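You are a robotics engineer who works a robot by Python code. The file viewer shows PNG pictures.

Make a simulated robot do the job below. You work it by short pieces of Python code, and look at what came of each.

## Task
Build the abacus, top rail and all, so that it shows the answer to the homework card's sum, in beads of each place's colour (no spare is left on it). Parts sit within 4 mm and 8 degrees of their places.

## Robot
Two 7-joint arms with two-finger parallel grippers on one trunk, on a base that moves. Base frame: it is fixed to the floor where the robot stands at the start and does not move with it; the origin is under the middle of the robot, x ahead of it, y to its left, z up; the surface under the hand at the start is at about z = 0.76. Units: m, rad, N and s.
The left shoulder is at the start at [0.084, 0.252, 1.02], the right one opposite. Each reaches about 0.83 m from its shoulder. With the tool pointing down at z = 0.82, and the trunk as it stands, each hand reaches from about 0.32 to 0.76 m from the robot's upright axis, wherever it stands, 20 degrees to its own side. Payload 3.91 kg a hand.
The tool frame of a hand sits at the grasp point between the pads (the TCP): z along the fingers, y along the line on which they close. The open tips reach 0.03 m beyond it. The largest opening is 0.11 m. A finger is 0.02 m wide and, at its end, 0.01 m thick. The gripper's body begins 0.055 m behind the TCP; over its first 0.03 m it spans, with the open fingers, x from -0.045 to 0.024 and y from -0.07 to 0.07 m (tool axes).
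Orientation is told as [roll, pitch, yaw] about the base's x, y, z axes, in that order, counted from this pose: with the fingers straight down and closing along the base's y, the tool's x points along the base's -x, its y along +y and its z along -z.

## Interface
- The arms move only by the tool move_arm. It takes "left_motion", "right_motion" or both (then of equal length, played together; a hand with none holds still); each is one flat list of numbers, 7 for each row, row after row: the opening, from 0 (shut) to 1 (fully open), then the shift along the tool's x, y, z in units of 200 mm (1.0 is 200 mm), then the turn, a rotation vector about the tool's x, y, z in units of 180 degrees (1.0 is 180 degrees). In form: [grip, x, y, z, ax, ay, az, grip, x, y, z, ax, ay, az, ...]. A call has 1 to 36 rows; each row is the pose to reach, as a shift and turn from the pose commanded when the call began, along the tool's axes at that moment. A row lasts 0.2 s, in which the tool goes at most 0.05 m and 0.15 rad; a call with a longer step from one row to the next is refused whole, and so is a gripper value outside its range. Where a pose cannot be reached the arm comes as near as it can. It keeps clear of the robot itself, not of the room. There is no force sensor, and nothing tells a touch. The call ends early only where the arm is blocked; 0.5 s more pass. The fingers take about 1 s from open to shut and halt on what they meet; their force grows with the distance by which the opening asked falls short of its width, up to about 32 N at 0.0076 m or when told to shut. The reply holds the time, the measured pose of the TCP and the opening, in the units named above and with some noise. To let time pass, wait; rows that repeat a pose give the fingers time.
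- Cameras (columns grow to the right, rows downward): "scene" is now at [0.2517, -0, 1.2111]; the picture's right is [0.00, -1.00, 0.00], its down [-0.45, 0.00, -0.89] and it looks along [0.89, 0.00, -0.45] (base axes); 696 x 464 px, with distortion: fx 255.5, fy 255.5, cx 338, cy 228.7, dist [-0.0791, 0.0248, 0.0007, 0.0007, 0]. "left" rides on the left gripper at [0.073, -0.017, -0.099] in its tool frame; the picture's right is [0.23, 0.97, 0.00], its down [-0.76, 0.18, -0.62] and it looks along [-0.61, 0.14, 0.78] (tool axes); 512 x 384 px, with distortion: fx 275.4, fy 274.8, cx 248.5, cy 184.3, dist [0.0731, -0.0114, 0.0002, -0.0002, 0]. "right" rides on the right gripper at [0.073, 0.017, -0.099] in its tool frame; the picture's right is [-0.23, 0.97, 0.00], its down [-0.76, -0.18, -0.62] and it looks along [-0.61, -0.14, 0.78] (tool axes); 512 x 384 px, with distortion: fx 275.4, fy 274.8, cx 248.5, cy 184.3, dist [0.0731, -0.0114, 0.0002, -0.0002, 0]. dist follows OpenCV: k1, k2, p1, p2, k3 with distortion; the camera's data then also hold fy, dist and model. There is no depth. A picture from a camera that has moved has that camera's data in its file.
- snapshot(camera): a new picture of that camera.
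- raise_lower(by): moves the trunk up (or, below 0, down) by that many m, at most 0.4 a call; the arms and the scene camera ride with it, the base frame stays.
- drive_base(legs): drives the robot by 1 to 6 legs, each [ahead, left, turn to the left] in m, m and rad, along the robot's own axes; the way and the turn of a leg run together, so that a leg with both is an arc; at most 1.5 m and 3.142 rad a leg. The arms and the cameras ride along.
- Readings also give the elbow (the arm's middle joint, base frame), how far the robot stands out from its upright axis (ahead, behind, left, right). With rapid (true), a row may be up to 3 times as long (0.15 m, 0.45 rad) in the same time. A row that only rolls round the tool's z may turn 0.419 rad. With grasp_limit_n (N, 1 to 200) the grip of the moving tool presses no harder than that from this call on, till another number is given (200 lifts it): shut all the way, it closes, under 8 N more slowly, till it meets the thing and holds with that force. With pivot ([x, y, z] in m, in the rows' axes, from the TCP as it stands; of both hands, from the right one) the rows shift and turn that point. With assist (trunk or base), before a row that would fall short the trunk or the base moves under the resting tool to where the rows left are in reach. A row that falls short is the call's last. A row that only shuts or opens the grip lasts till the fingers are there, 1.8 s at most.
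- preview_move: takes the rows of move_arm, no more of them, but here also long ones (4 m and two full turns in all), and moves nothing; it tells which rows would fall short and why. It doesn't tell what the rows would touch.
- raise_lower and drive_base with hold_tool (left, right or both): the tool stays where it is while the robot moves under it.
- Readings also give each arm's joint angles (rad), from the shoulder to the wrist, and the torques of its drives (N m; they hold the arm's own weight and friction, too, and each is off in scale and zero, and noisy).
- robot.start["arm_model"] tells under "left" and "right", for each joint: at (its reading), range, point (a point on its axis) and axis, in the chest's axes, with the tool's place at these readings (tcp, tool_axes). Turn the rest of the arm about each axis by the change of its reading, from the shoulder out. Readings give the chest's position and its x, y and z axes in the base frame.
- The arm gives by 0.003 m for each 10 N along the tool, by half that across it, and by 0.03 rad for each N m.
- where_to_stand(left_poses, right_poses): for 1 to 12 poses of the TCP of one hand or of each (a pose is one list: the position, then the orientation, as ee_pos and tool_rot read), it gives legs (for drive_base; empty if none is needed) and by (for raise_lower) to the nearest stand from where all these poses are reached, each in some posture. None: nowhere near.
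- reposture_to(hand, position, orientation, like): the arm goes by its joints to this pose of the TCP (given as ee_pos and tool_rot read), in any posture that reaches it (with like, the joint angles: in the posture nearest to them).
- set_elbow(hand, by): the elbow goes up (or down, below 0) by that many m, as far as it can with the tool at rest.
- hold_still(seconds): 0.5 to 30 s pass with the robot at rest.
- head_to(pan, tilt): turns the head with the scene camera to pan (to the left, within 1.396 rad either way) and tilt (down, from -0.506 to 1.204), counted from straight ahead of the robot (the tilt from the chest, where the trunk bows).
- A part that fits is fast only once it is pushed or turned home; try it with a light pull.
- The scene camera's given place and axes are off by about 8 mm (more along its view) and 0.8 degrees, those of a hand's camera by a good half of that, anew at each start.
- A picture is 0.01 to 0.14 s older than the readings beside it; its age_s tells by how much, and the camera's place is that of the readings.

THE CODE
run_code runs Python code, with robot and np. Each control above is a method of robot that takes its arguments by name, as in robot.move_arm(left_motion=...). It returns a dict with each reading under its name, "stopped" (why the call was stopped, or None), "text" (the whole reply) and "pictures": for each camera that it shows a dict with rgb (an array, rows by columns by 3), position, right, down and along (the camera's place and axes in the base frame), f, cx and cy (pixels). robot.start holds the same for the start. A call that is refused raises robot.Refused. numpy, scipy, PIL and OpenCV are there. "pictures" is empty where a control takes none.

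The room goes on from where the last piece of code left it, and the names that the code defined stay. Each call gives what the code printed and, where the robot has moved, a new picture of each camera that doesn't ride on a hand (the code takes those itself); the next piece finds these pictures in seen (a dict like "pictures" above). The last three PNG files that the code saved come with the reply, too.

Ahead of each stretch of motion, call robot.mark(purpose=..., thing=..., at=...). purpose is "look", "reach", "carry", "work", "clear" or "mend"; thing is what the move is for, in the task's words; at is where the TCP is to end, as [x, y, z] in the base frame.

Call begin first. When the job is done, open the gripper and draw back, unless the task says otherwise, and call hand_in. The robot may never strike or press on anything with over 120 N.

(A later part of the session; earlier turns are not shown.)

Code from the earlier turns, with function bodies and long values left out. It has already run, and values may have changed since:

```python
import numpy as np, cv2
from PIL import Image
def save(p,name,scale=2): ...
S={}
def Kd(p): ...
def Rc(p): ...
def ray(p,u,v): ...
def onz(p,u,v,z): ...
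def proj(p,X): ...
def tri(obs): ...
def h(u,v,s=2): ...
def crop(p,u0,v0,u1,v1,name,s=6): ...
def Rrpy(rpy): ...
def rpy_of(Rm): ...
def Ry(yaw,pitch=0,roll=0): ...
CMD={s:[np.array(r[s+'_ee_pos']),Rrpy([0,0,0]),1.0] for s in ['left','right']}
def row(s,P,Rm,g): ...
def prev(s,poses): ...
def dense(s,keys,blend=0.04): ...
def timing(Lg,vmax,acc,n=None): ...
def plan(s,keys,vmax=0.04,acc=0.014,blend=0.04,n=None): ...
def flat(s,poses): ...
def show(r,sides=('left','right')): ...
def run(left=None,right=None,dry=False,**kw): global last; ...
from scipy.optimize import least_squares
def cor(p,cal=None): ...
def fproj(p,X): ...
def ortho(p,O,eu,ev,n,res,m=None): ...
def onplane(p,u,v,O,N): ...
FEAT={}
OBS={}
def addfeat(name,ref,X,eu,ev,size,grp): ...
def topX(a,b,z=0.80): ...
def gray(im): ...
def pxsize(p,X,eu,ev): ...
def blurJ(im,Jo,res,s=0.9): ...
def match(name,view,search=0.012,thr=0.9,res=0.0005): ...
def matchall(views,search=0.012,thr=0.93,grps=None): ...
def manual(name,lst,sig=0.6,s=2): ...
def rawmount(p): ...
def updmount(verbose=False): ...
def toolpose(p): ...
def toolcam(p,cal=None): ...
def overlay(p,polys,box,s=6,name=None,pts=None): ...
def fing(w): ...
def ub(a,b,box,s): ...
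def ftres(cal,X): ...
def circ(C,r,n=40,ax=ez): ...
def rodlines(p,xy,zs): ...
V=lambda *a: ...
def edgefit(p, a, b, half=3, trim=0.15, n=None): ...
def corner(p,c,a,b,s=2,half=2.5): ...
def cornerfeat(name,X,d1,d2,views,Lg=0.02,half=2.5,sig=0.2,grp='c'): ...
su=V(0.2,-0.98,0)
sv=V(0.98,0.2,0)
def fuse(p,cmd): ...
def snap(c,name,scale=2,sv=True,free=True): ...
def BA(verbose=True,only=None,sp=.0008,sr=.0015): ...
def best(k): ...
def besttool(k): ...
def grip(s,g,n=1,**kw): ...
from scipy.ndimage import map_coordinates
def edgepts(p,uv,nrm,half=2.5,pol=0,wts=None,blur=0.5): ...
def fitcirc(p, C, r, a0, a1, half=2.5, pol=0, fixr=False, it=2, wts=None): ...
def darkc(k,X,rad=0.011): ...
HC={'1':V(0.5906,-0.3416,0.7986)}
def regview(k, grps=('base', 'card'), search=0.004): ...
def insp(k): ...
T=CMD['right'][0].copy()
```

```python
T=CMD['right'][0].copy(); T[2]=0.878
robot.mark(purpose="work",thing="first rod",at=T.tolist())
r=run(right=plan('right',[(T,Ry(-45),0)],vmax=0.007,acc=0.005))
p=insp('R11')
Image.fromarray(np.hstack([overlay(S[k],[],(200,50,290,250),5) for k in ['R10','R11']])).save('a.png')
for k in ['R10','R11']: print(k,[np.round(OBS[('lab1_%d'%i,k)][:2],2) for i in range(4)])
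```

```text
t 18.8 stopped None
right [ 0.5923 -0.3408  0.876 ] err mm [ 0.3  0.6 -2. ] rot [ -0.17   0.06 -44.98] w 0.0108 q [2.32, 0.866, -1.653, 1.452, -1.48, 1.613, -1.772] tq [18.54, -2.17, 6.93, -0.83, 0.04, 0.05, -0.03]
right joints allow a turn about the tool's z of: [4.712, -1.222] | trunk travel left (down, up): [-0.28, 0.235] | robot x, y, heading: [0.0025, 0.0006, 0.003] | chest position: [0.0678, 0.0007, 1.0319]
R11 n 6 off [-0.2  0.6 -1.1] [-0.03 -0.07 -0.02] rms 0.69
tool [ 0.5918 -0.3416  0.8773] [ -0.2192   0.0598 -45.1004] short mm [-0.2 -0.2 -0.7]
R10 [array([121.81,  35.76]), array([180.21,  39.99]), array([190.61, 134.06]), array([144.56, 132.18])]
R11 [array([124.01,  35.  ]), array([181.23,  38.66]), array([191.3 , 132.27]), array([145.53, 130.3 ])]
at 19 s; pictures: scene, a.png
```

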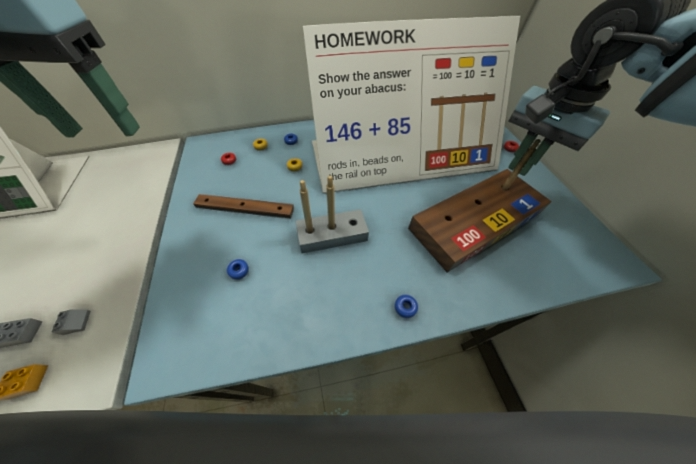

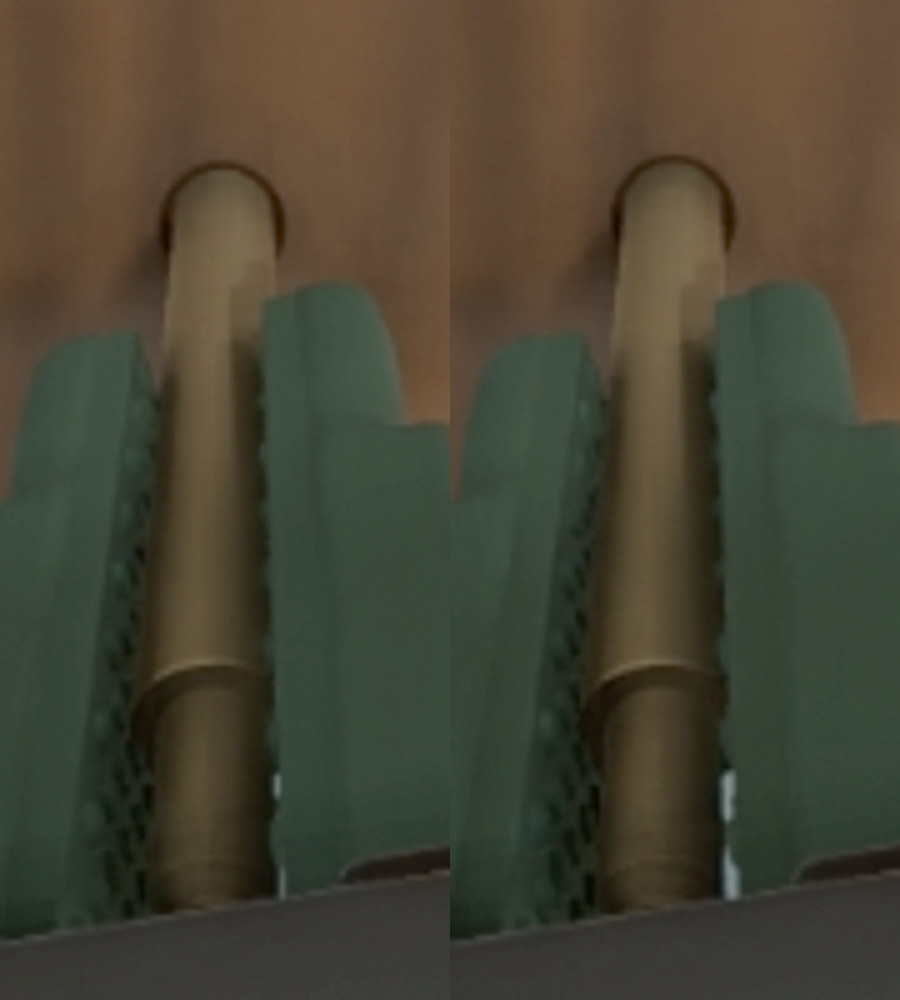

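```python
T=CMD['right'][0].copy(); T[2]=0.874
robot.mark(purpose="clear",thing="first rod",at=[T[0],T[1],0.96])
r=run(right=[(T+V(0,0,.001),Ry(-45),0),(T,Ry(-45),0),(T,Ry(-45),0.3)])
p=snap('right','R12',sv=False)
rod2=V(0.5017,0.0102)
robot.mark(purpose="reach",thing="second rod",at=[*rod2,0.875])
r=run(right=plan('right',[(V(T[0],T[1],0.975),Ry(-45),0.3),(V(*rod2,0.975),Ry(-45),0.3),(V(*rod2,0.875),Ry(-45),0.3)],blend=0.03))
p=snap('right','R13'); snap('scene','s6',sv=False)
matchall(['R13'],search=0.004,thr=0.95); cornerfeat('stA',FEAT['stA']['X'],-su,sv,['R13']); cornerfeat('stB',FEAT['stB']['X'],-su,-sv,['R13'],Lg=0.012)
regview('R13'); p=best('R13'); P,Q=besttool('R13'); print(P)
zs=[(.906,.0025),(.888,.006),(.787,.0085)]
rod3=V(0.494,0.0493)
overlay(p,rodlines(p,P[:2],zs)+rodlines(p,rod3,zs),(130,0,370,260),5,'a.png');
```

```text
t 19.6 stopped None
right [ 0.5926 -0.3408  0.8736] err mm [ 0.6  0.6 -0.4] rot [ -0.17   0.06 -44.98] w 0.0326 q [2.311, 0.864, -1.655, 1.452, -1.484, 1.606, -1.772] tq [18.17, -0.6, 7.12, -0.61, 0.0, -0.02, -0.04]
right joints allow a turn about the tool's z of: [4.712, -1.222] | trunk travel left (down, up): [-0.28, 0.235] | robot x, y, heading: [0.0025, 0.0006, 0.003] | chest position: [0.068, 0.0007, 1.0319]
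t 23.6 stopped None
right [0.5007 0.0104 0.8738] err mm [-1.   0.2 -1.2] rot [ -0.06   0.06 -44.98] w 0.0326 q [2.346, 0.187, -1.658, 1.567, -1.4, 1.518, -0.988] tq [19.5, 1.43, 7.29, -0.85, -0.04, -0.04, 0.0]
right joints allow a turn about the tool's z of: [4.363, -1.92] | trunk travel left (down, up): [-0.28, 0.235] | robot x, y, heading: [0.0025, 0.0006, 0.003] | chest position: [0.0679, 0.0007, 1.0318]
R13 n 3 off [-0.6  0.1 -1.6] [ 0.01  0.03 -0.09] rms 9.3
[0.5007 0.0106 0.8752]
at 24 s; pictures: scene, R13.png, a.png
```

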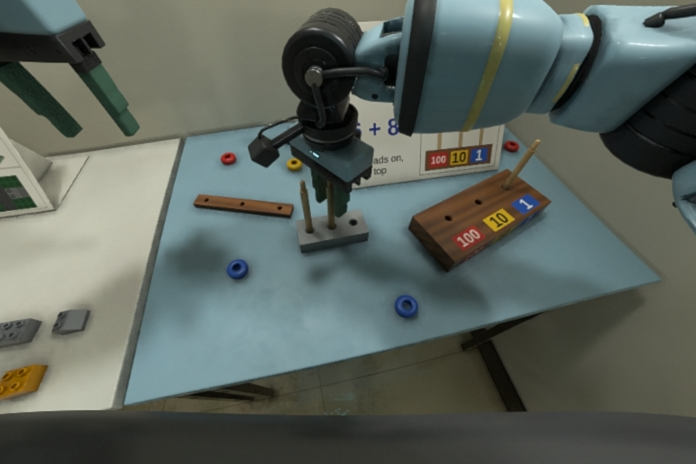

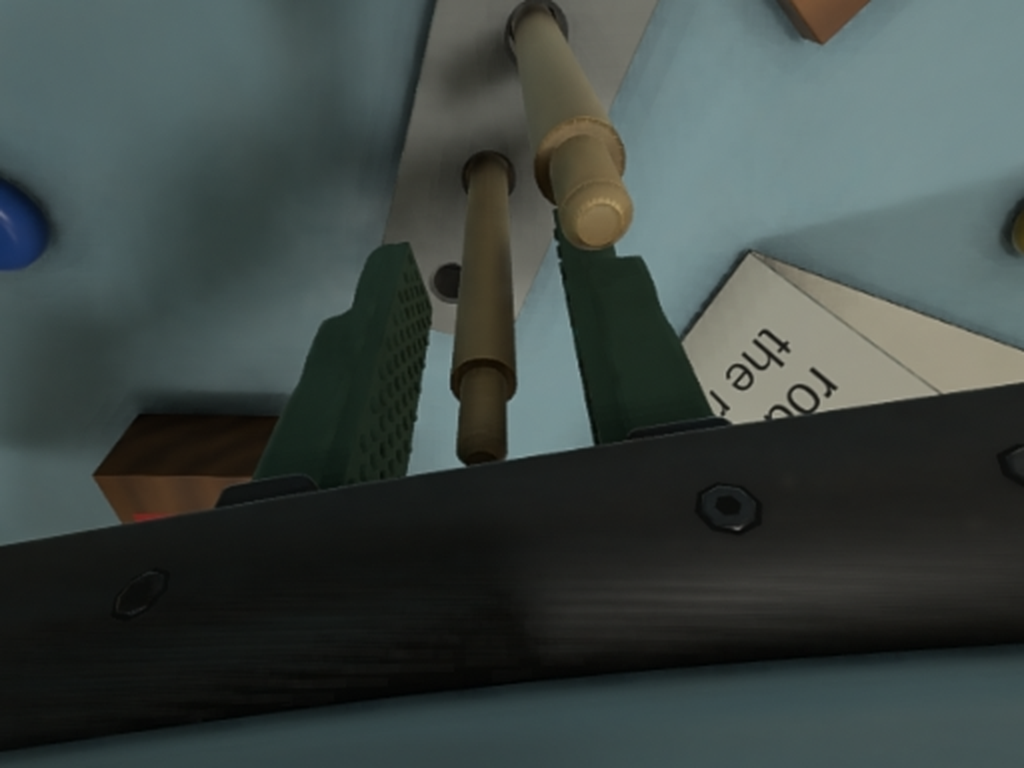

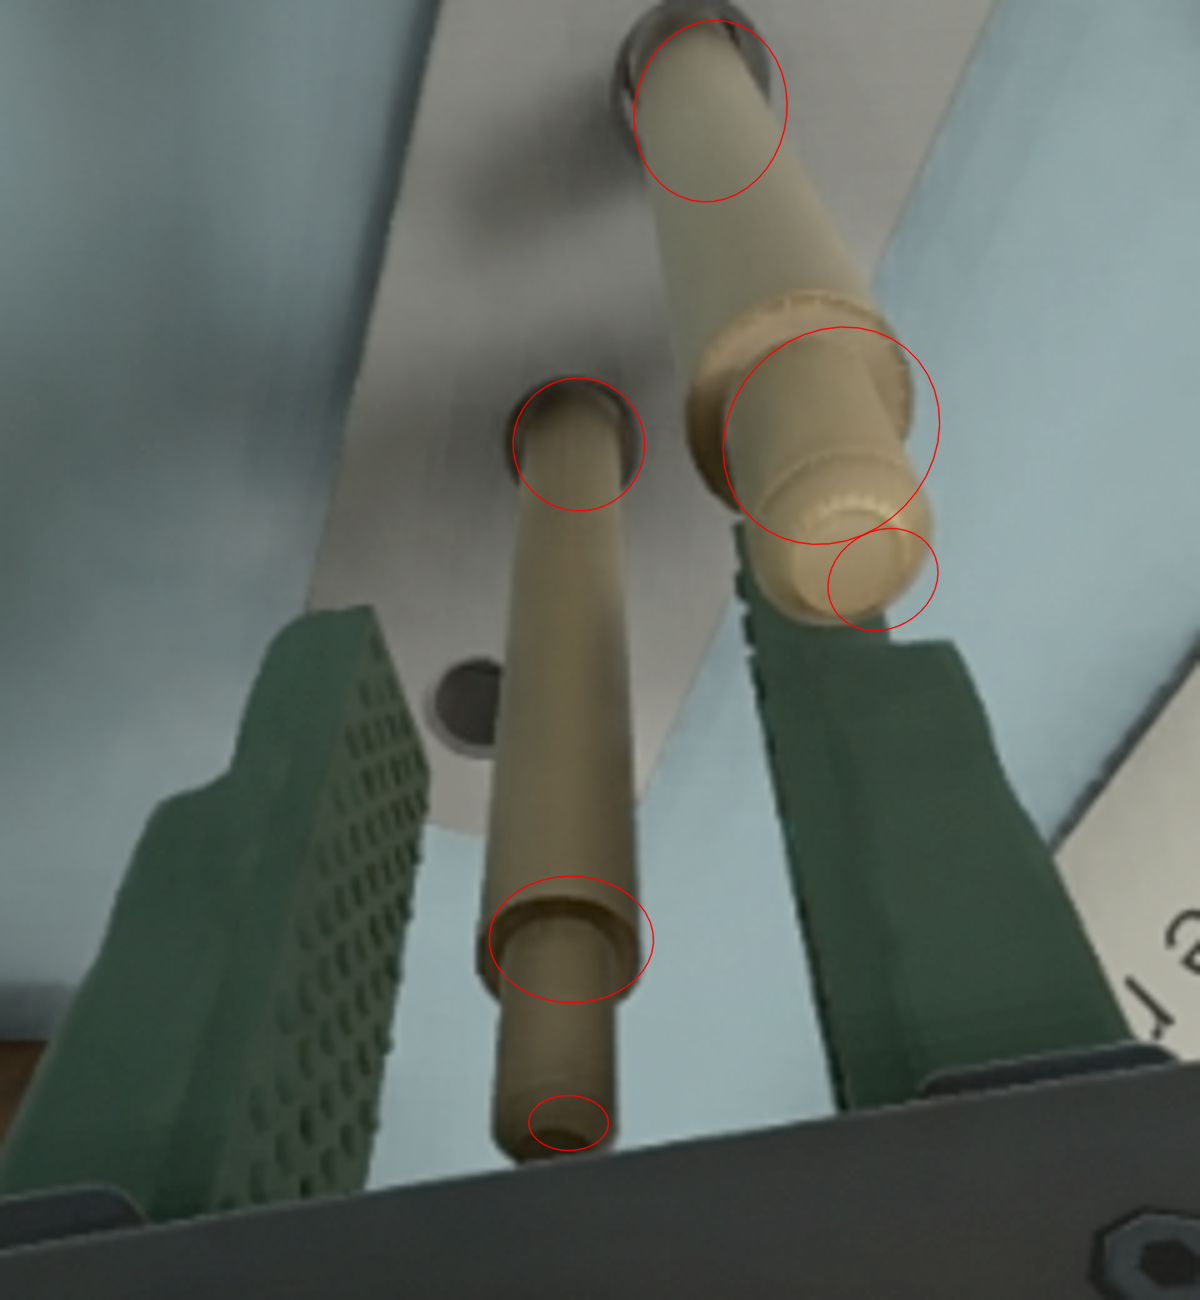

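```python
for n in ['stA','stB']: OBS.pop((n,'R13'),None)
def carryrod(xy,hole,k,what):
    T=HC[hole]+V(0.0013,-0.0002,0); T[2]=0.915
    robot.mark(purpose="carry",thing=what,at=T.tolist())
    r=grip('right',0.0)
    assert 0.007<r['right_grip_width']<0.016
    r=run(right=plan('right',[(V(*xy,0.965),Ry(-45),0),(V(T[0],T[1],0.965),Ry(-45),0),(T,Ry(-45),0)],blend=[0.045,0.035]))
    snap('right',k)
carryrod(rod2,'10','R14','second rod')
def rodalign(k,hole):
    regview(k); p=best(k); P,Q=besttool(k)
    C2,r2,rms,e2=fitcirc(p,P+Q@V(.0012,-.0003,.109),.006,10,170,half=3,pol=-1); d=HC[hole]-C2
    print(P,C2,r2,rms,Q.T@(C2-P),'to hole mm',np.round(d*1e3,1))
    overlay(p,[(fproj(p,circ(HC[hole],.0078)),(0,255,0)),(fproj(p,circ(C2,r2)),(255,0,0))],(225,50,270,95),20,'a.png'); return d
d=rodalign('R14','10')
```

```text
t 24.1 stopped None
right [0.5005 0.0104 0.8737] err mm [-1.2  0.2 -1.3] rot [ -0.06   0.06 -44.98] w 0.0109 q [2.346, 0.187, -1.658, 1.567, -1.4, 1.518, -0.988] tq [18.62, 0.45, 7.14, -1.35, 0.08, -0.03, 0.01]
right joints allow a turn about the tool's z of: [4.363, -1.92] | trunk travel left (down, up): [-0.28, 0.235] | robot x, y, heading: [0.0025, 0.0006, 0.003] | chest position: [0.0679, 0.0007, 1.0318]
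t 27.1 stopped None
right [ 0.5518 -0.2726  0.914 ] err mm [-1.  -0.6 -1. ] rot [ -0.06   0.   -44.98] w 0.0108 q [2.4, 0.833, -1.628, 1.66, -1.412, 1.667, -1.525] tq [17.63, -1.26, 7.16, -1.02, 0.07, -0.07, 0.02]
right joints allow a turn about the tool's z of: [4.538, -1.396] | trunk travel left (down, up): [-0.28, 0.235] | robot x, y, heading: [0.0025, 0.0006, 0.003] | chest position: [0.0677, -0.001, 1.0298]
R14 n 6 off [-0.3  0.6  0. ] [-0.03  0.   -0.05] rms 2.41
[ 0.5523 -0.273   0.9146] [ 0.5514 -0.2729  0.8056] 0.0060427450803161595 0.059124479887206906 [ 0.0008 -0.0004  0.109 ] to hole mm [ 0.   1.1 -7. ]
at 27 s; pictures: scene, R14.png, a.png
```

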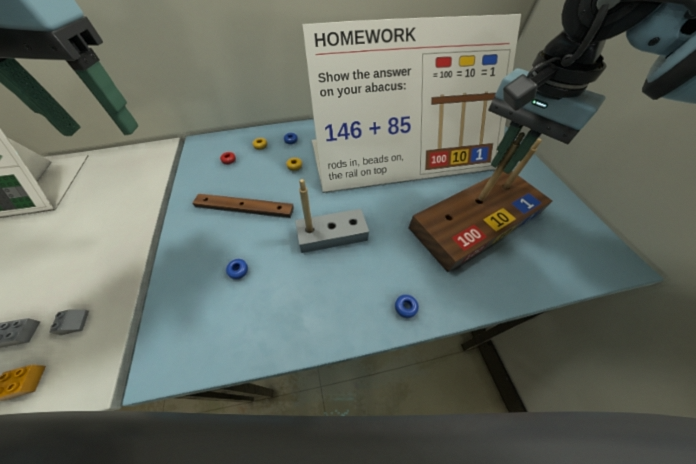

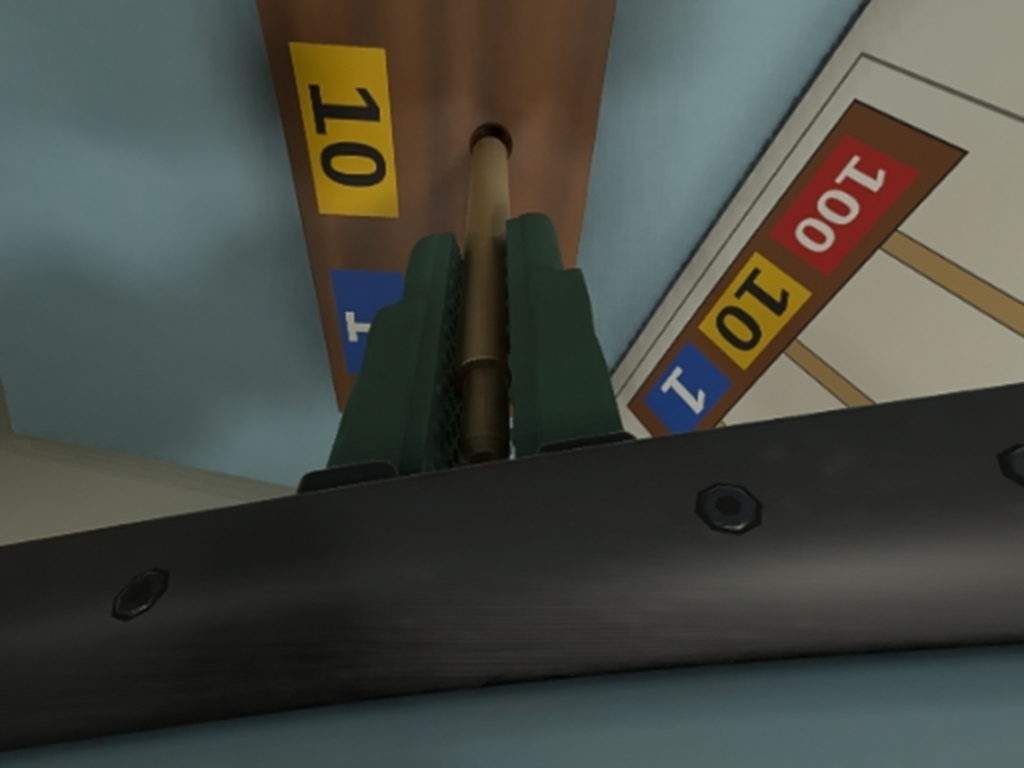

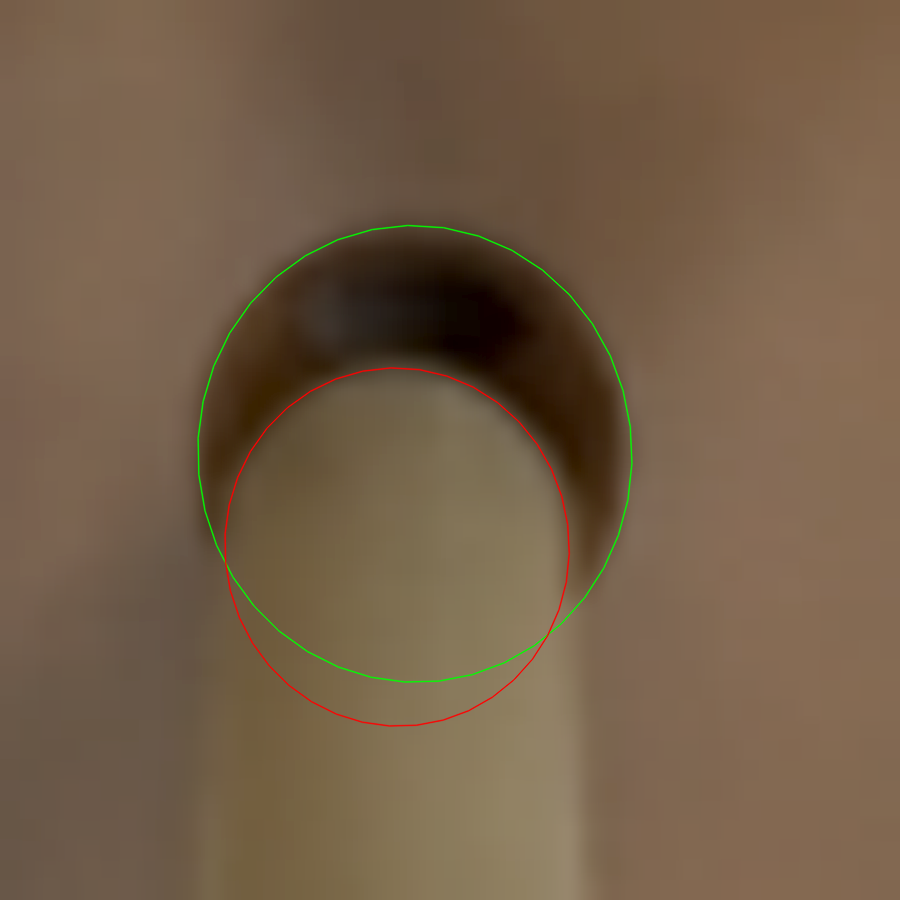

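```python
def insertrod(d,what,k):
    P0=CMD['right'][0]; T=P0+V(d[0],d[1],0); T1=T.copy(); T1[2]=P0[2]-0.003; T[2]=0.873
    robot.mark(purpose="work",thing=what,at=T.tolist())
    r=run(right=plan('right',[(T1,Ry(-45),0),(T,Ry(-45),0)],vmax=0.007,acc=0.004,blend=0.002))
    p=snap('right',k,sv=False,free=False); p['sp']=.003; regview(k); P,Q=besttool(k); print('tool',P)
insertrod(V(0,0.0009),'second rod','R15')
Image.fromarray(np.hstack([overlay(S[k],[],(200,50,290,250),5) for k in ['R14','R15','R7']])).save('a.png')
```

```text
t 28.8 stopped None
right [ 0.5522 -0.2715  0.8766] err mm [-0.6 -0.4  3.6] rot [ -0.11  -0.11 -44.98] w 0.0108 q [2.335, 0.838, -1.66, 1.681, -1.463, 1.592, -1.518] tq [12.32, -2.03, 4.98, -0.26, 0.07, -0.54, 0.03]
right joints allow a turn about the tool's z of: [4.538, -1.396] | trunk travel left (down, up): [-0.28, 0.235] | robot x, y, heading: [0.0025, 0.0006, 0.003] | chest position: [0.0658, 0.0004, 1.0333]
R15 n 4 off [0.4 0.4 0.1] [-0.04 -0.01  0.03] rms 3.21
tool [ 0.5529 -0.2718  0.8767]
at 29 s; pictures: scene, a.png
```

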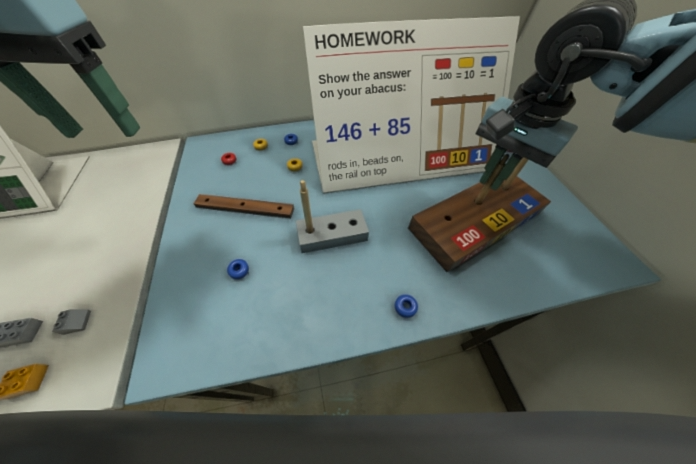

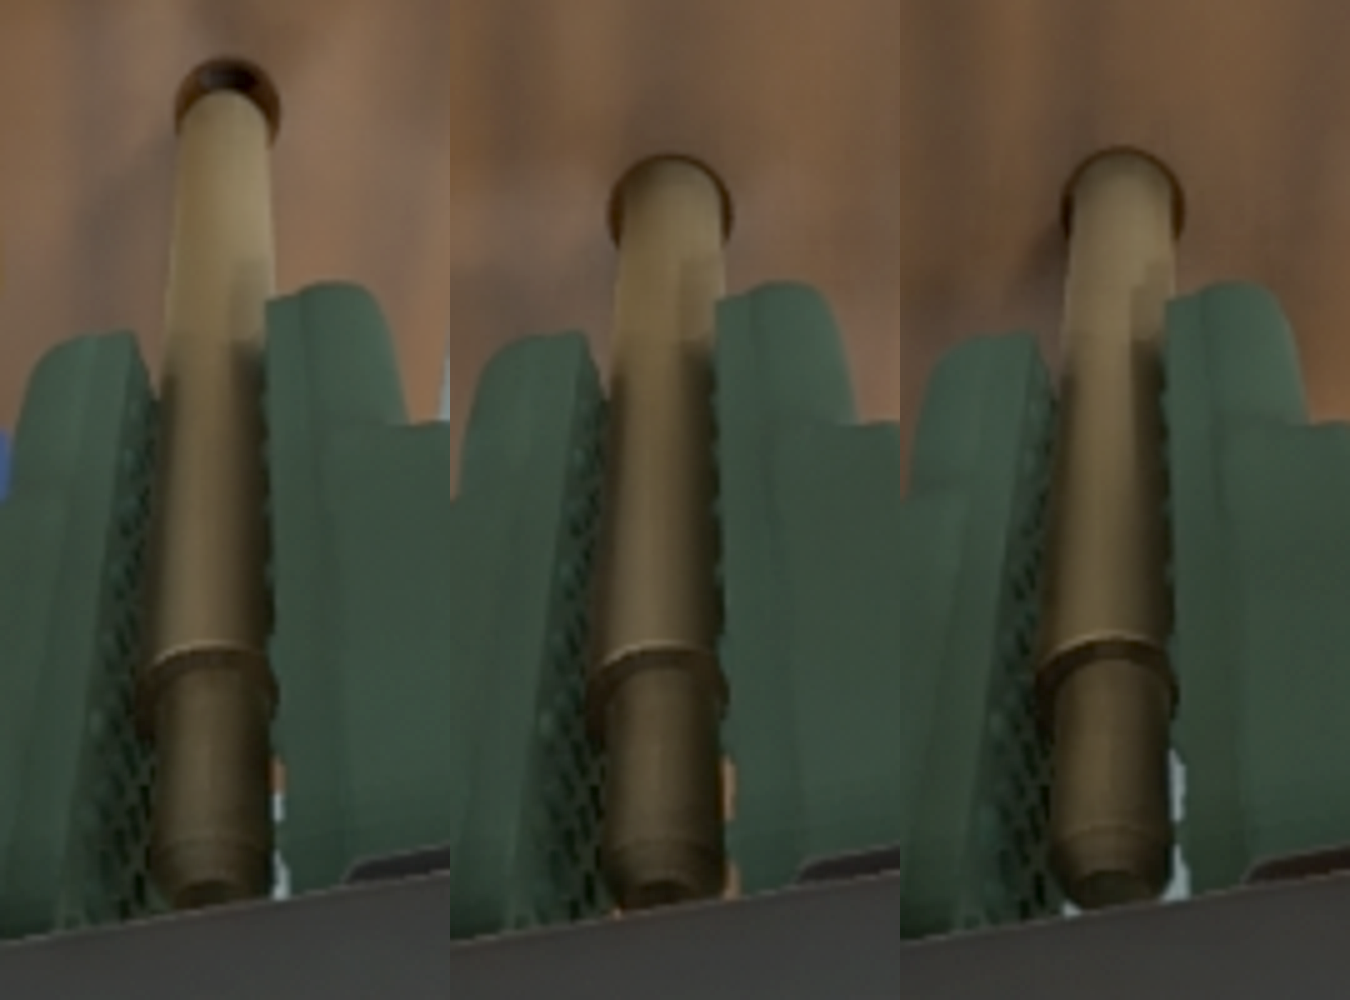

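```python
T=CMD['right'][0].copy(); T[2]=0.876
robot.mark(purpose="clear",thing="second rod",at=[T[0],T[1],0.96])
r=run(right=[(T,Ry(-45),0),(T,Ry(-45),0.3)])
p=snap('right','R16',sv=False)
rod3=V(0.4935,0.0491)
robot.mark(purpose="reach",thing="third rod",at=[*rod3,0.875])
r=run(right=plan('right',[(V(T[0],T[1],0.975),Ry(-45),0.3),(V(*rod3,0.975),Ry(-45),0.3),(V(*rod3,0.875),Ry(-45),0.3)],blend=0.03))
p=snap('right','R17'); snap('scene','s7',sv=False)
Image.fromarray(np.hstack([overlay(S[k],[],(190,50,300,250),5) for k in ['R13','R17']])).save('a.png')
```

```text
t 29.5 stopped None
right [ 0.5528 -0.2725  0.874 ] err mm [ 0.  -1.4 -2. ] rot [ -0.11  -0.11 -44.98] w 0.0329 q [2.332, 0.838, -1.662, 1.681, -1.464, 1.588, -1.517] tq [17.5, -2.41, 7.39, -1.04, 0.05, -0.12, -0.06]
right joints allow a turn about the tool's z of: [4.538, -1.396] | trunk travel left (down, up): [-0.28, 0.235] | robot x, y, heading: [0.0025, 0.0006, 0.003] | chest position: [0.0673, 0.0004, 1.0323]
t 33.0 stopped None
right [0.4921 0.0492 0.8738] err mm [-1.4  0.1 -1.2] rot [ -0.11  -0.11 -44.98] w 0.0329 q [2.354, 0.08, -1.66, 1.497, -1.389, 1.513, -0.951] tq [18.14, 2.31, 6.28, -1.8, -0.06, -0.17, -0.12]
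right joints allow a turn about the tool's z of: [4.189, -1.92] | trunk travel left (down, up): [-0.28, 0.235] | robot x, y, heading: [0.0025, 0.0006, 0.003] | chest position: [0.0678, 0.0006, 1.0315]
at 33 s; pictures: scene, R17.png, a.png
```

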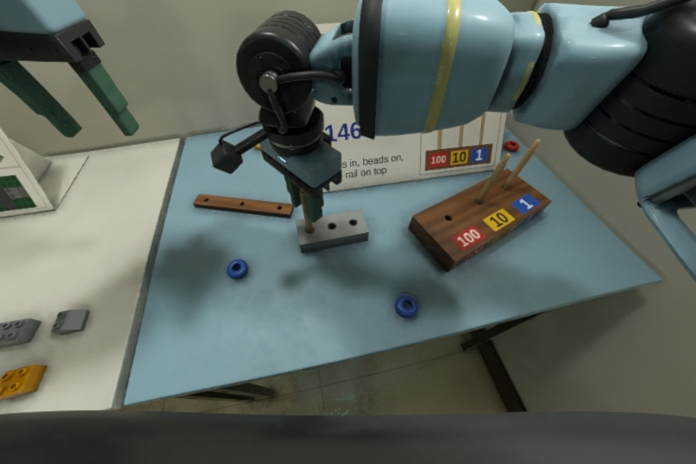

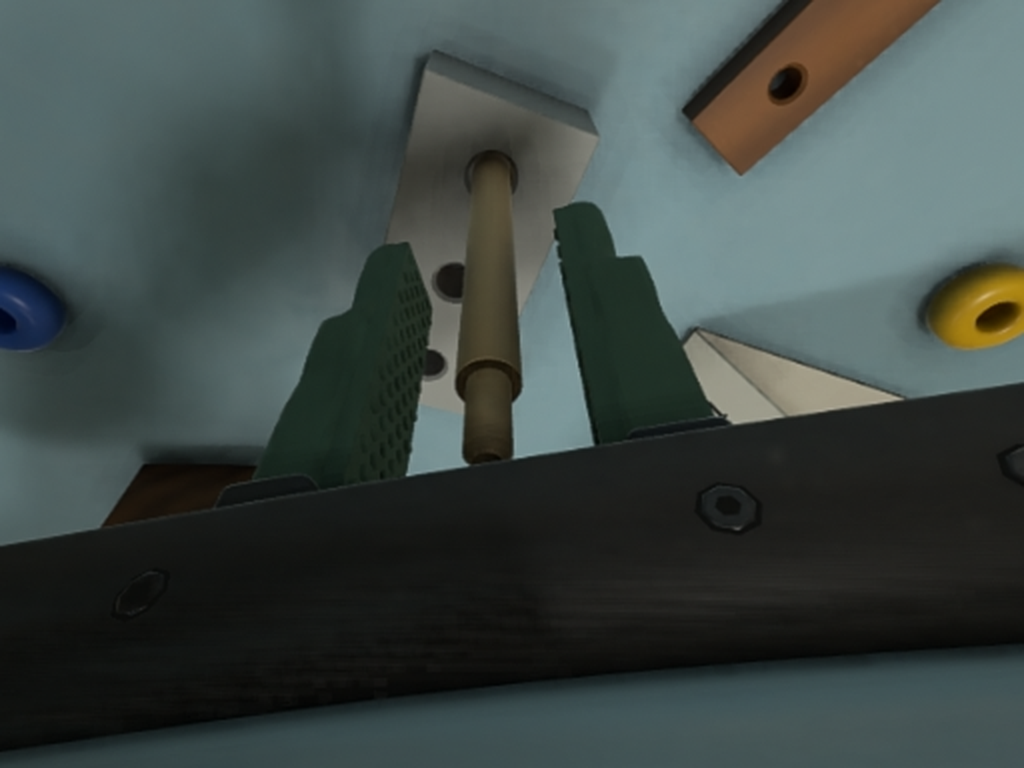

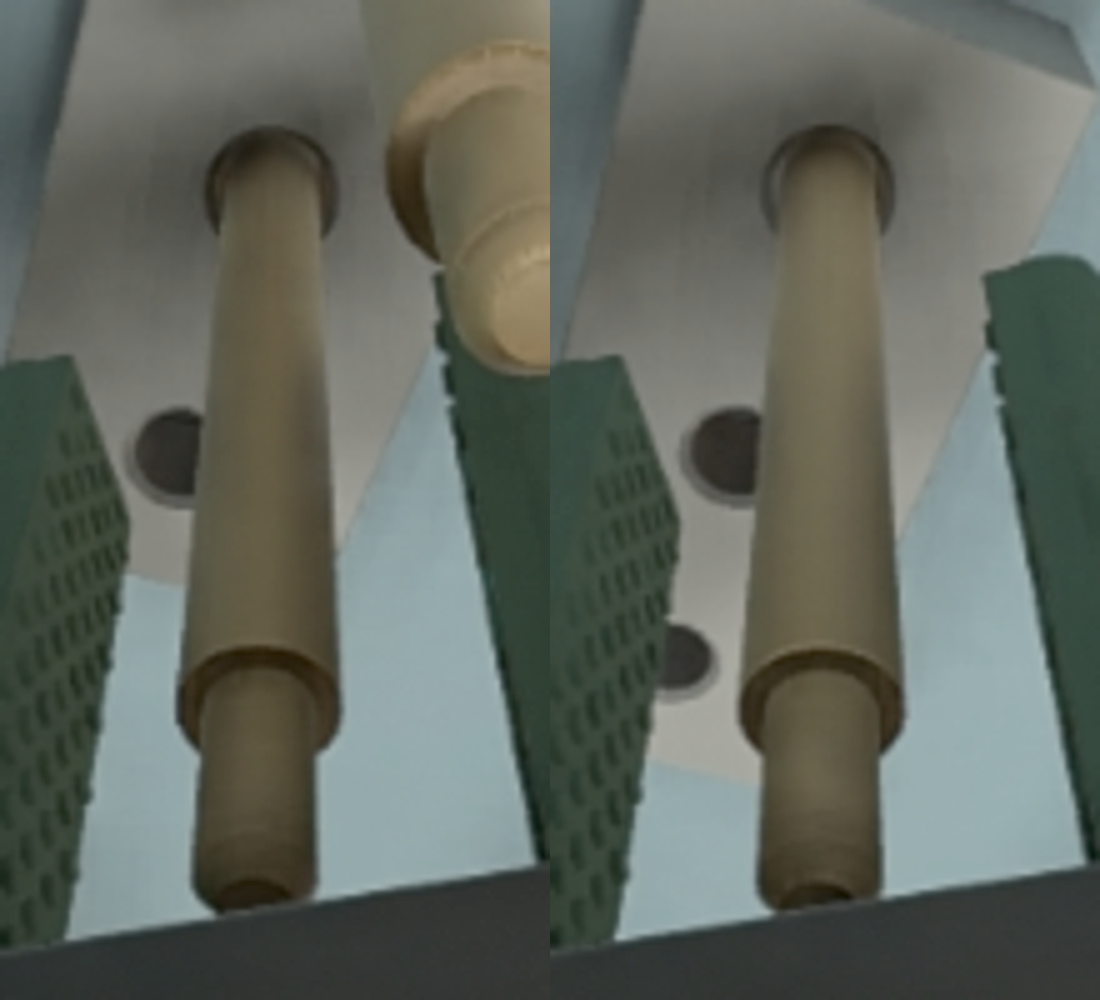

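```python
carryrod(rod3,'100','R18','third rod')
d=rodalign('R18','100')
```

```text
t 33.8 stopped None
right [0.4923 0.0491 0.8738] err mm [-1.2  0.  -1.2] rot [ -0.11  -0.11 -44.98] w 0.0109 q [2.353, 0.08, -1.66, 1.497, -1.389, 1.513, -0.951] tq [18.93, 1.25, 6.99, -1.46, 0.09, 0.06, -0.04]
right joints allow a turn about the tool's z of: [4.189, -1.92] | trunk travel left (down, up): [-0.28, 0.235] | robot x, y, heading: [0.0025, 0.0006, 0.003] | chest position: [0.0678, 0.0006, 1.0315]
t 36.6 stopped None
right [ 0.5137 -0.2022  0.9149] err mm [ 0.1  0.1 -0.1] rot [  0.    -0.23 -44.98] w 0.0109 q [2.426, 0.749, -1.635, 1.819, -1.37, 1.63, -1.286] tq [16.96, -1.19, 6.57, -1.73, 0.14, -0.03, -0.06]
right joints allow a turn about the tool's z of: [4.363, -1.745] | trunk travel left (down, up): [-0.28, 0.235] | robot x, y, heading: [0.0025, 0.0006, 0.003] | chest position: [0.0675, 0.0006, 1.0298]
R18 n 5 off [-0.5  0.7 -0.2] [-0.01  0.01 -0.04] rms 0.96
[ 0.5137 -0.2027  0.9153] [ 0.5127 -0.2022  0.8063] 0.006055132459676717 0.08101698299156218 [ 0.0013 -0.0002  0.109 ] to hole mm [-0.4  0.1 -7.7]
at 37 s; pictures: scene, R18.png, a.png
```

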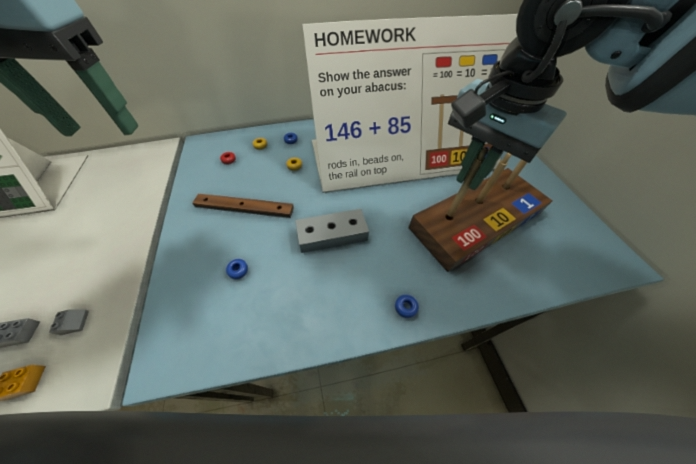

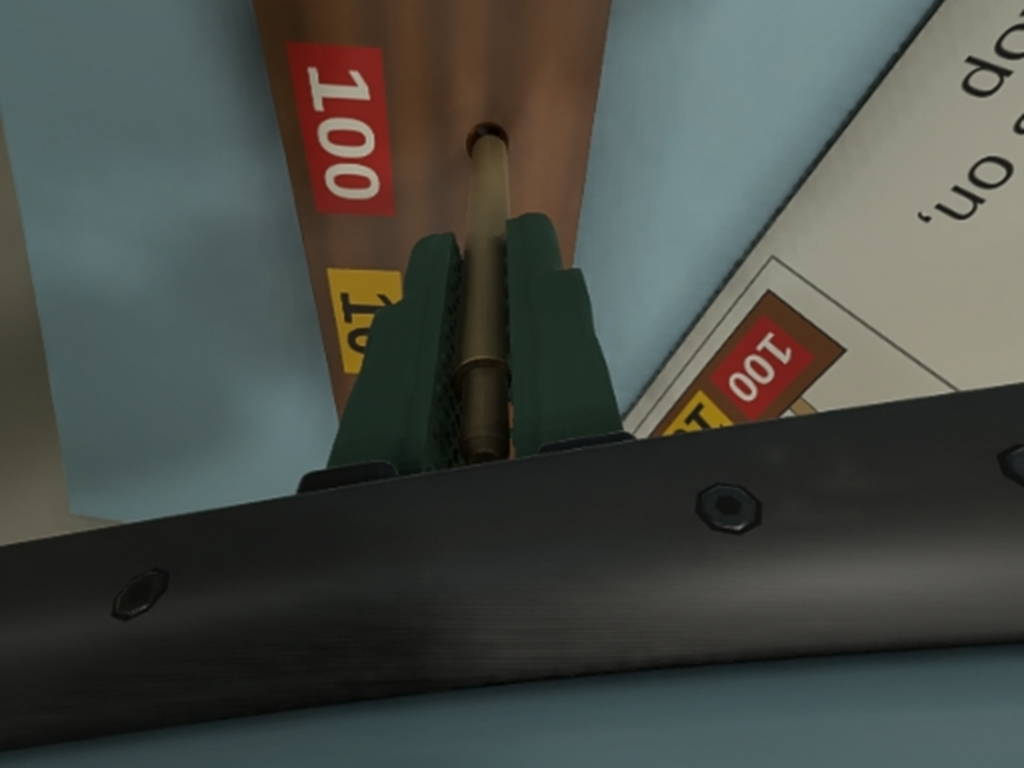

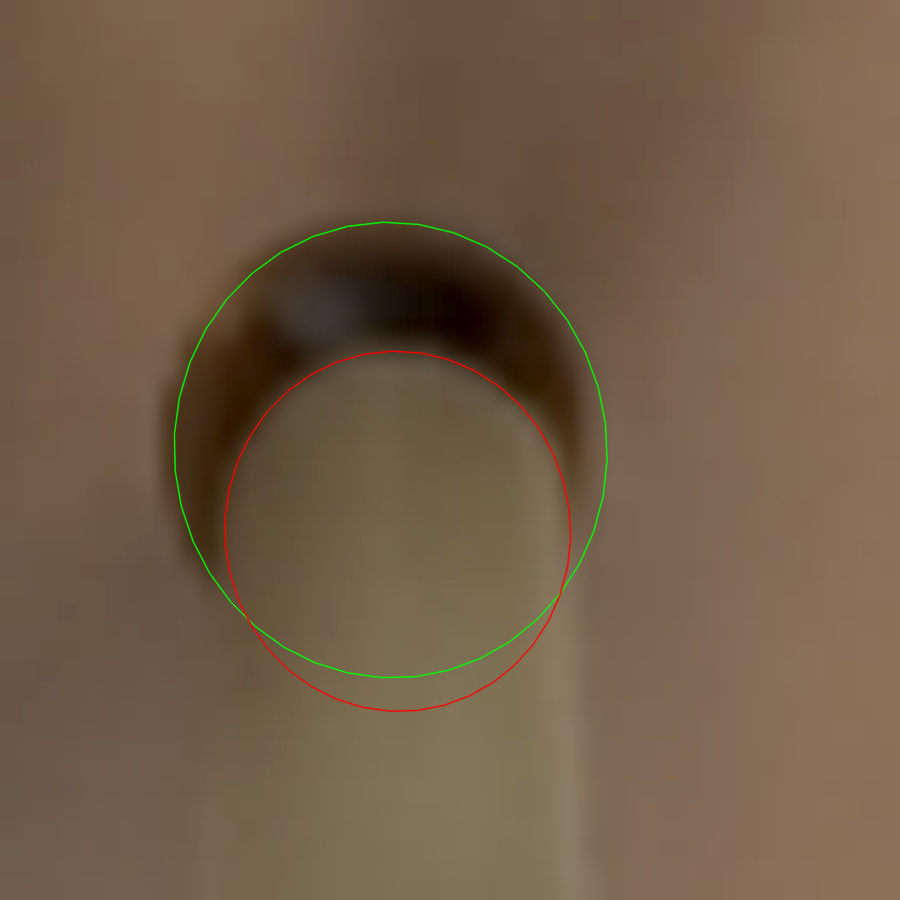

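```python
HC['100']=HC['100']+V(-0.0004,-0.00025,0)
insertrod(V(-0.0008,-0.0001),'third rod','R19')
Image.fromarray(np.hstack([overlay(S[k],[],(200,50,290,250),5) for k in ['R18','R19','R15']])).save('a.png')
```

```text
t 38.4 stopped None
right [ 0.5126 -0.2041  0.8767] err mm [-0.2 -1.7  3.7] rot [  0.    -0.34 -44.98] w 0.0109 q [2.358, 0.759, -1.658, 1.847, -1.438, 1.573, -1.274] tq [12.88, -2.6, 4.88, -1.33, -0.07, -0.24, 0.05]
right joints allow a turn about the tool's z of: [4.363, -1.745] | trunk travel left (down, up): [-0.28, 0.235] | robot x, y, heading: [0.0025, 0.0006, 0.003] | chest position: [0.0675, 0.0006, 1.0303]
R19 n 1 off [ 0.3 -0.4 -0.2] [ 0.02  0.02 -0.01] rms 0.09
tool [ 0.5128 -0.2029  0.8767]
at 38 s; pictures: scene, a.png
```

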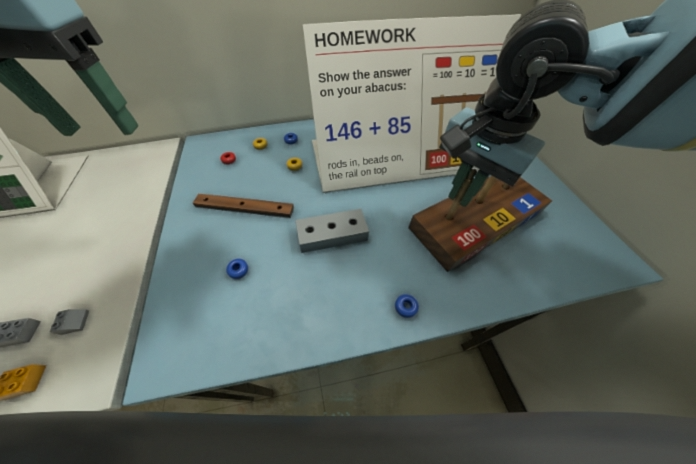

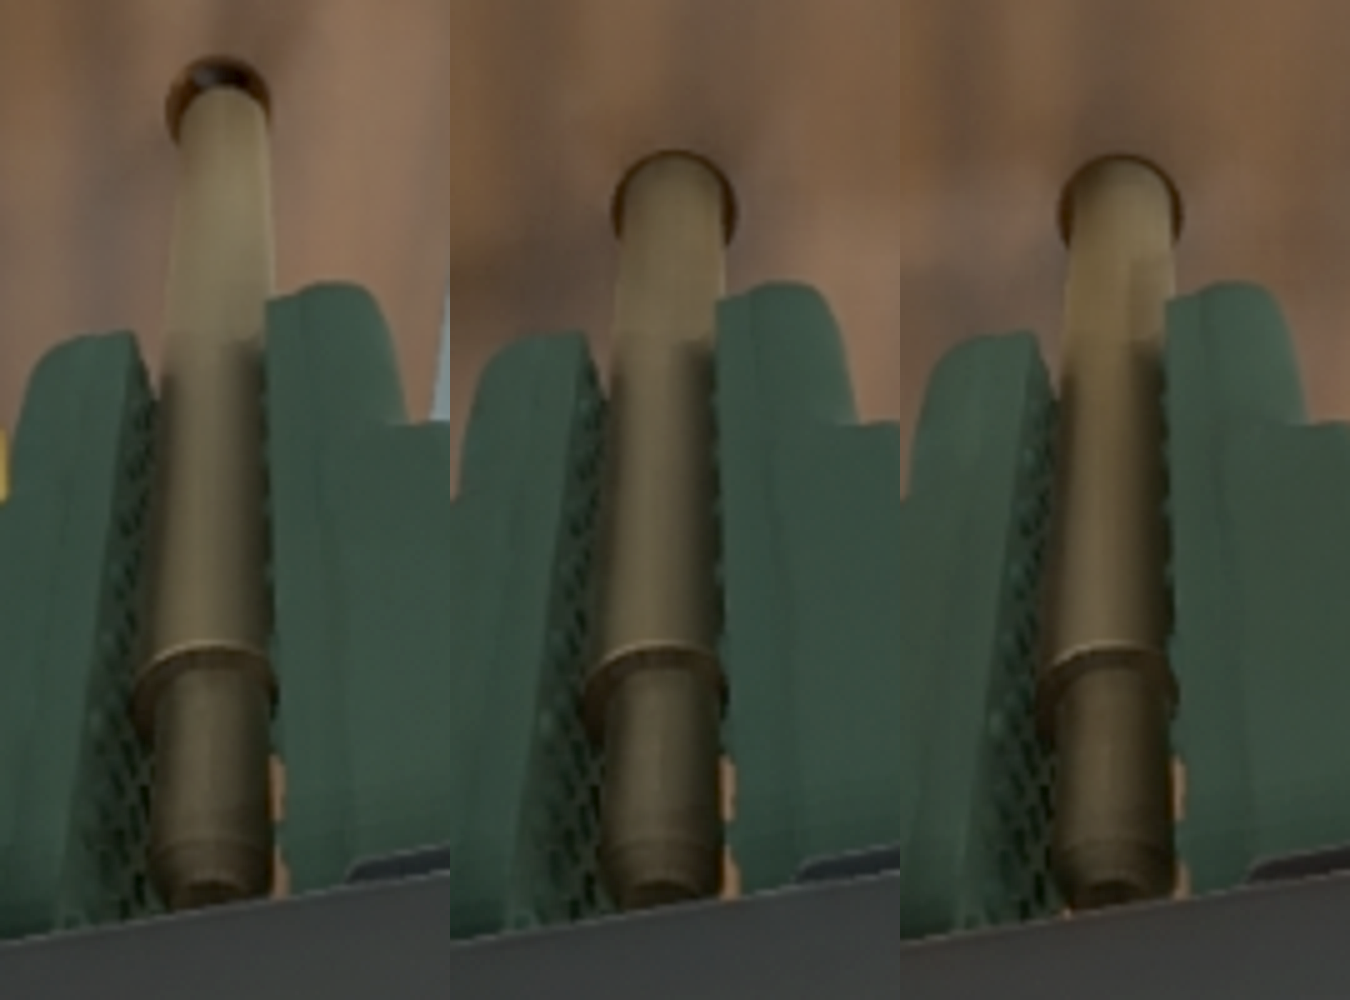

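```python
for k in ['R14','R15','R13','R19']:
    for n in [n for (n,v) in list(OBS) if v==k]:
        e=np.linalg.norm(fproj(best(k),FEAT[n]['X'])[0]-OBS[(n,k)][:2])
        if e>1.2: print('drop',k,n,round(e,1)); OBS.pop((n,k))
for k in ['R6','R7','R8','R9','R10','R11','R15','R19','R13']:
    for n in [n for (n,v) in list(OBS) if v==k]: OBS.pop((n,k))
BA(False)
from scipy.spatial import ConvexHull
def beadpts(C,Ro,H,n=2.6,Ri=0.007):
    t=np.linspace(-np.pi/2,np.pi/2,15); a=(Ro-Ri)/2; rr=Ro-a+a*np.abs(np.cos(t))**(2/n); zz=H/2*np.sign(t)*np.abs(np.sin(t))**(2/n)
    an=np.linspace(0,2*np.pi,72,endpoint=False)
    return np.array(C)+np.stack([np.outer(rr,np.cos(an)),np.outer(rr,np.sin(an)),np.outer(zz,np.ones(72))],-1).reshape(-1,3)
def sil(p,C,Ro,H,n=2.6):
    uv=fproj(p,beadpts(C,Ro,H,n)); return uv[ConvexHull(uv).vertices]
def sdist(poly,E):
    d=np.roll(poly,-1,0)-poly; nn=np.c_[d[:,1],-d[:,0]]; nn/=np.linalg.norm(nn,axis=1)[:,None]
    return (E@nn.T-(poly*nn).sum(1)).max(1)
def colscore(im,col):
    im=im.astype(np.float32); r_,g_,b_=im[...,0],im[...,1],im[...,2]
    return {'y':(r_+g_)/2-b_,'r':r_-(g_+b_)/2,'b':b_-(r_*0.2+g_*0.8)}[col]
def beadedges(p,C,col,Ro,H,half=4):
    poly=sil(p,C,Ro,H); c=poly.mean(0); per=np.r_[poly,poly[:1]]; sl=np.r_[0,np.cumsum(np.linalg.norm(np.diff(per,axis=0),axis=1))]
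    t=np.linspace(0,sl[-1],48,endpoint=False); uv=np.c_[np.interp(t,sl,per[:,0]),np.interp(t,sl,per[:,1])]
    d=np.roll(uv,-1,0)-np.roll(uv,1,0); nn=np.c_[d[:,1],-d[:,0]]; nn/=np.linalg.norm(nn,axis=1)[:,None]
    sc=cv2.GaussianBlur(colscore(p['rgb'],col),(0,0),0.6); ss=np.arange(-half,half+.01,.1); G=uv[:,None]+ss[None,:,None]*nn[:,None]
    I=map_coordinates(sc,[G[...,1],G[...,0]],order=3,mode='nearest'); g=-np.gradient(I,axis=1); j=g.argmax(1); E=G[np.arange(len(uv)),j]; Hh,W=sc.shape
    ok=(j>0)&(j<len(ss)-1)&(E[:,0]>2)&(E[:,0]<W-3)&(E[:,1]>2)&(E[:,1]<Hh-3)&(g.max(1)>0.35*np.percentile(g.max(1),75))
    return E[ok]
ZT=0.761
BE={'b2':('b',V(0.3595,-0.1083),['R1','R17','s3','s4','s5']),'y1':('y',V(0.695,0.1012),['R1','R17','L1','left','s3','s4']),'r1':('r',V(0.7228,0.266),['L1','left','s3','s4']),'y2':('y',V(0.778,0.198),['left','s3','s4']),'b3':('b',V(0.795,0.121),['s3','s4']),'b1':('b',V(0.4246,0.173),['left','s3','s4']),'r2':('r',V(0.775,-0.443),['s3','s4','s5'])}
shape=V(0.018,0.016,ZT+0.008)
for it in range(3):
    E={(b,k):beadedges(best(k),V(*BE[b][1],shape[2]),BE[b][0],shape[0],shape[1],half=4 if it<2 else 2) for b in BE for k in BE[b][2]}
    nm=list(BE); PP={k:best(k) for (b,k) in E}
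    def f(x): return np.concatenate([sdist(sil(PP[k],V(*x[3+2*nm.index(b):5+2*nm.index(b)],x[2]),x[0],x[1]),E[(b,k)]) for (b,k) in E if len(E[(b,k)])])
    sol=least_squares(f,np.r_[shape,np.concatenate([BE[b][1] for b in nm])],loss='soft_l1',f_scale=0.4,x_scale=1e-3,diff_step=1e-5,max_nfev=10)
    shape=sol.x[:3]
    for i,b in enumerate(nm): BE[b]=(BE[b][0],sol.x[3+2*i:5+2*i],BE[b][2])
    print(shape,np.sqrt((sol.fun**2).mean()))
for b in BE: print(b,BE[b][1])
ims=[]
for b,k in [('b2','R1'),('y1','R1'),('y1','R17'),('y1','L1'),('r1','L1'),('r2','s5')]:
    p=best(k); C=V(*BE[b][1],shape[2]); c=np.round(fproj(p,C)[0]).astype(int); po=sil(p,C,*shape[:2])
    ims.append(overlay(p,[(np.r_[po,po[:1]],(255,255,255)),(fproj(p,circ(C+V(0,0,shape[1]/2-.003),.007)),(0,255,0))],(c[0]-35,c[1]-35,c[0]+35,c[1]+35),6))
Image.fromarray(np.vstack([np.hstack(ims[:3]),np.hstack(ims[3:])])).save('a.png')
```

```text
drop R14 card12 1.5
drop R15 card12 1.7
[0.0174 0.0117 0.7679] 0.3860512971566576
[0.0174 0.0116 0.7678] 0.4053882725387884
[0.0174 0.0113 0.7682] 0.314656836626924
b2 [ 0.3609 -0.1078]
y1 [0.6961 0.1015]
r1 [0.7217 0.2662]
y2 [0.7774 0.1981]
b3 [0.7986 0.1224]
b1 [0.4259 0.1733]
r2 [ 0.7726 -0.4487]
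at 38 s; pictures: a.png
```

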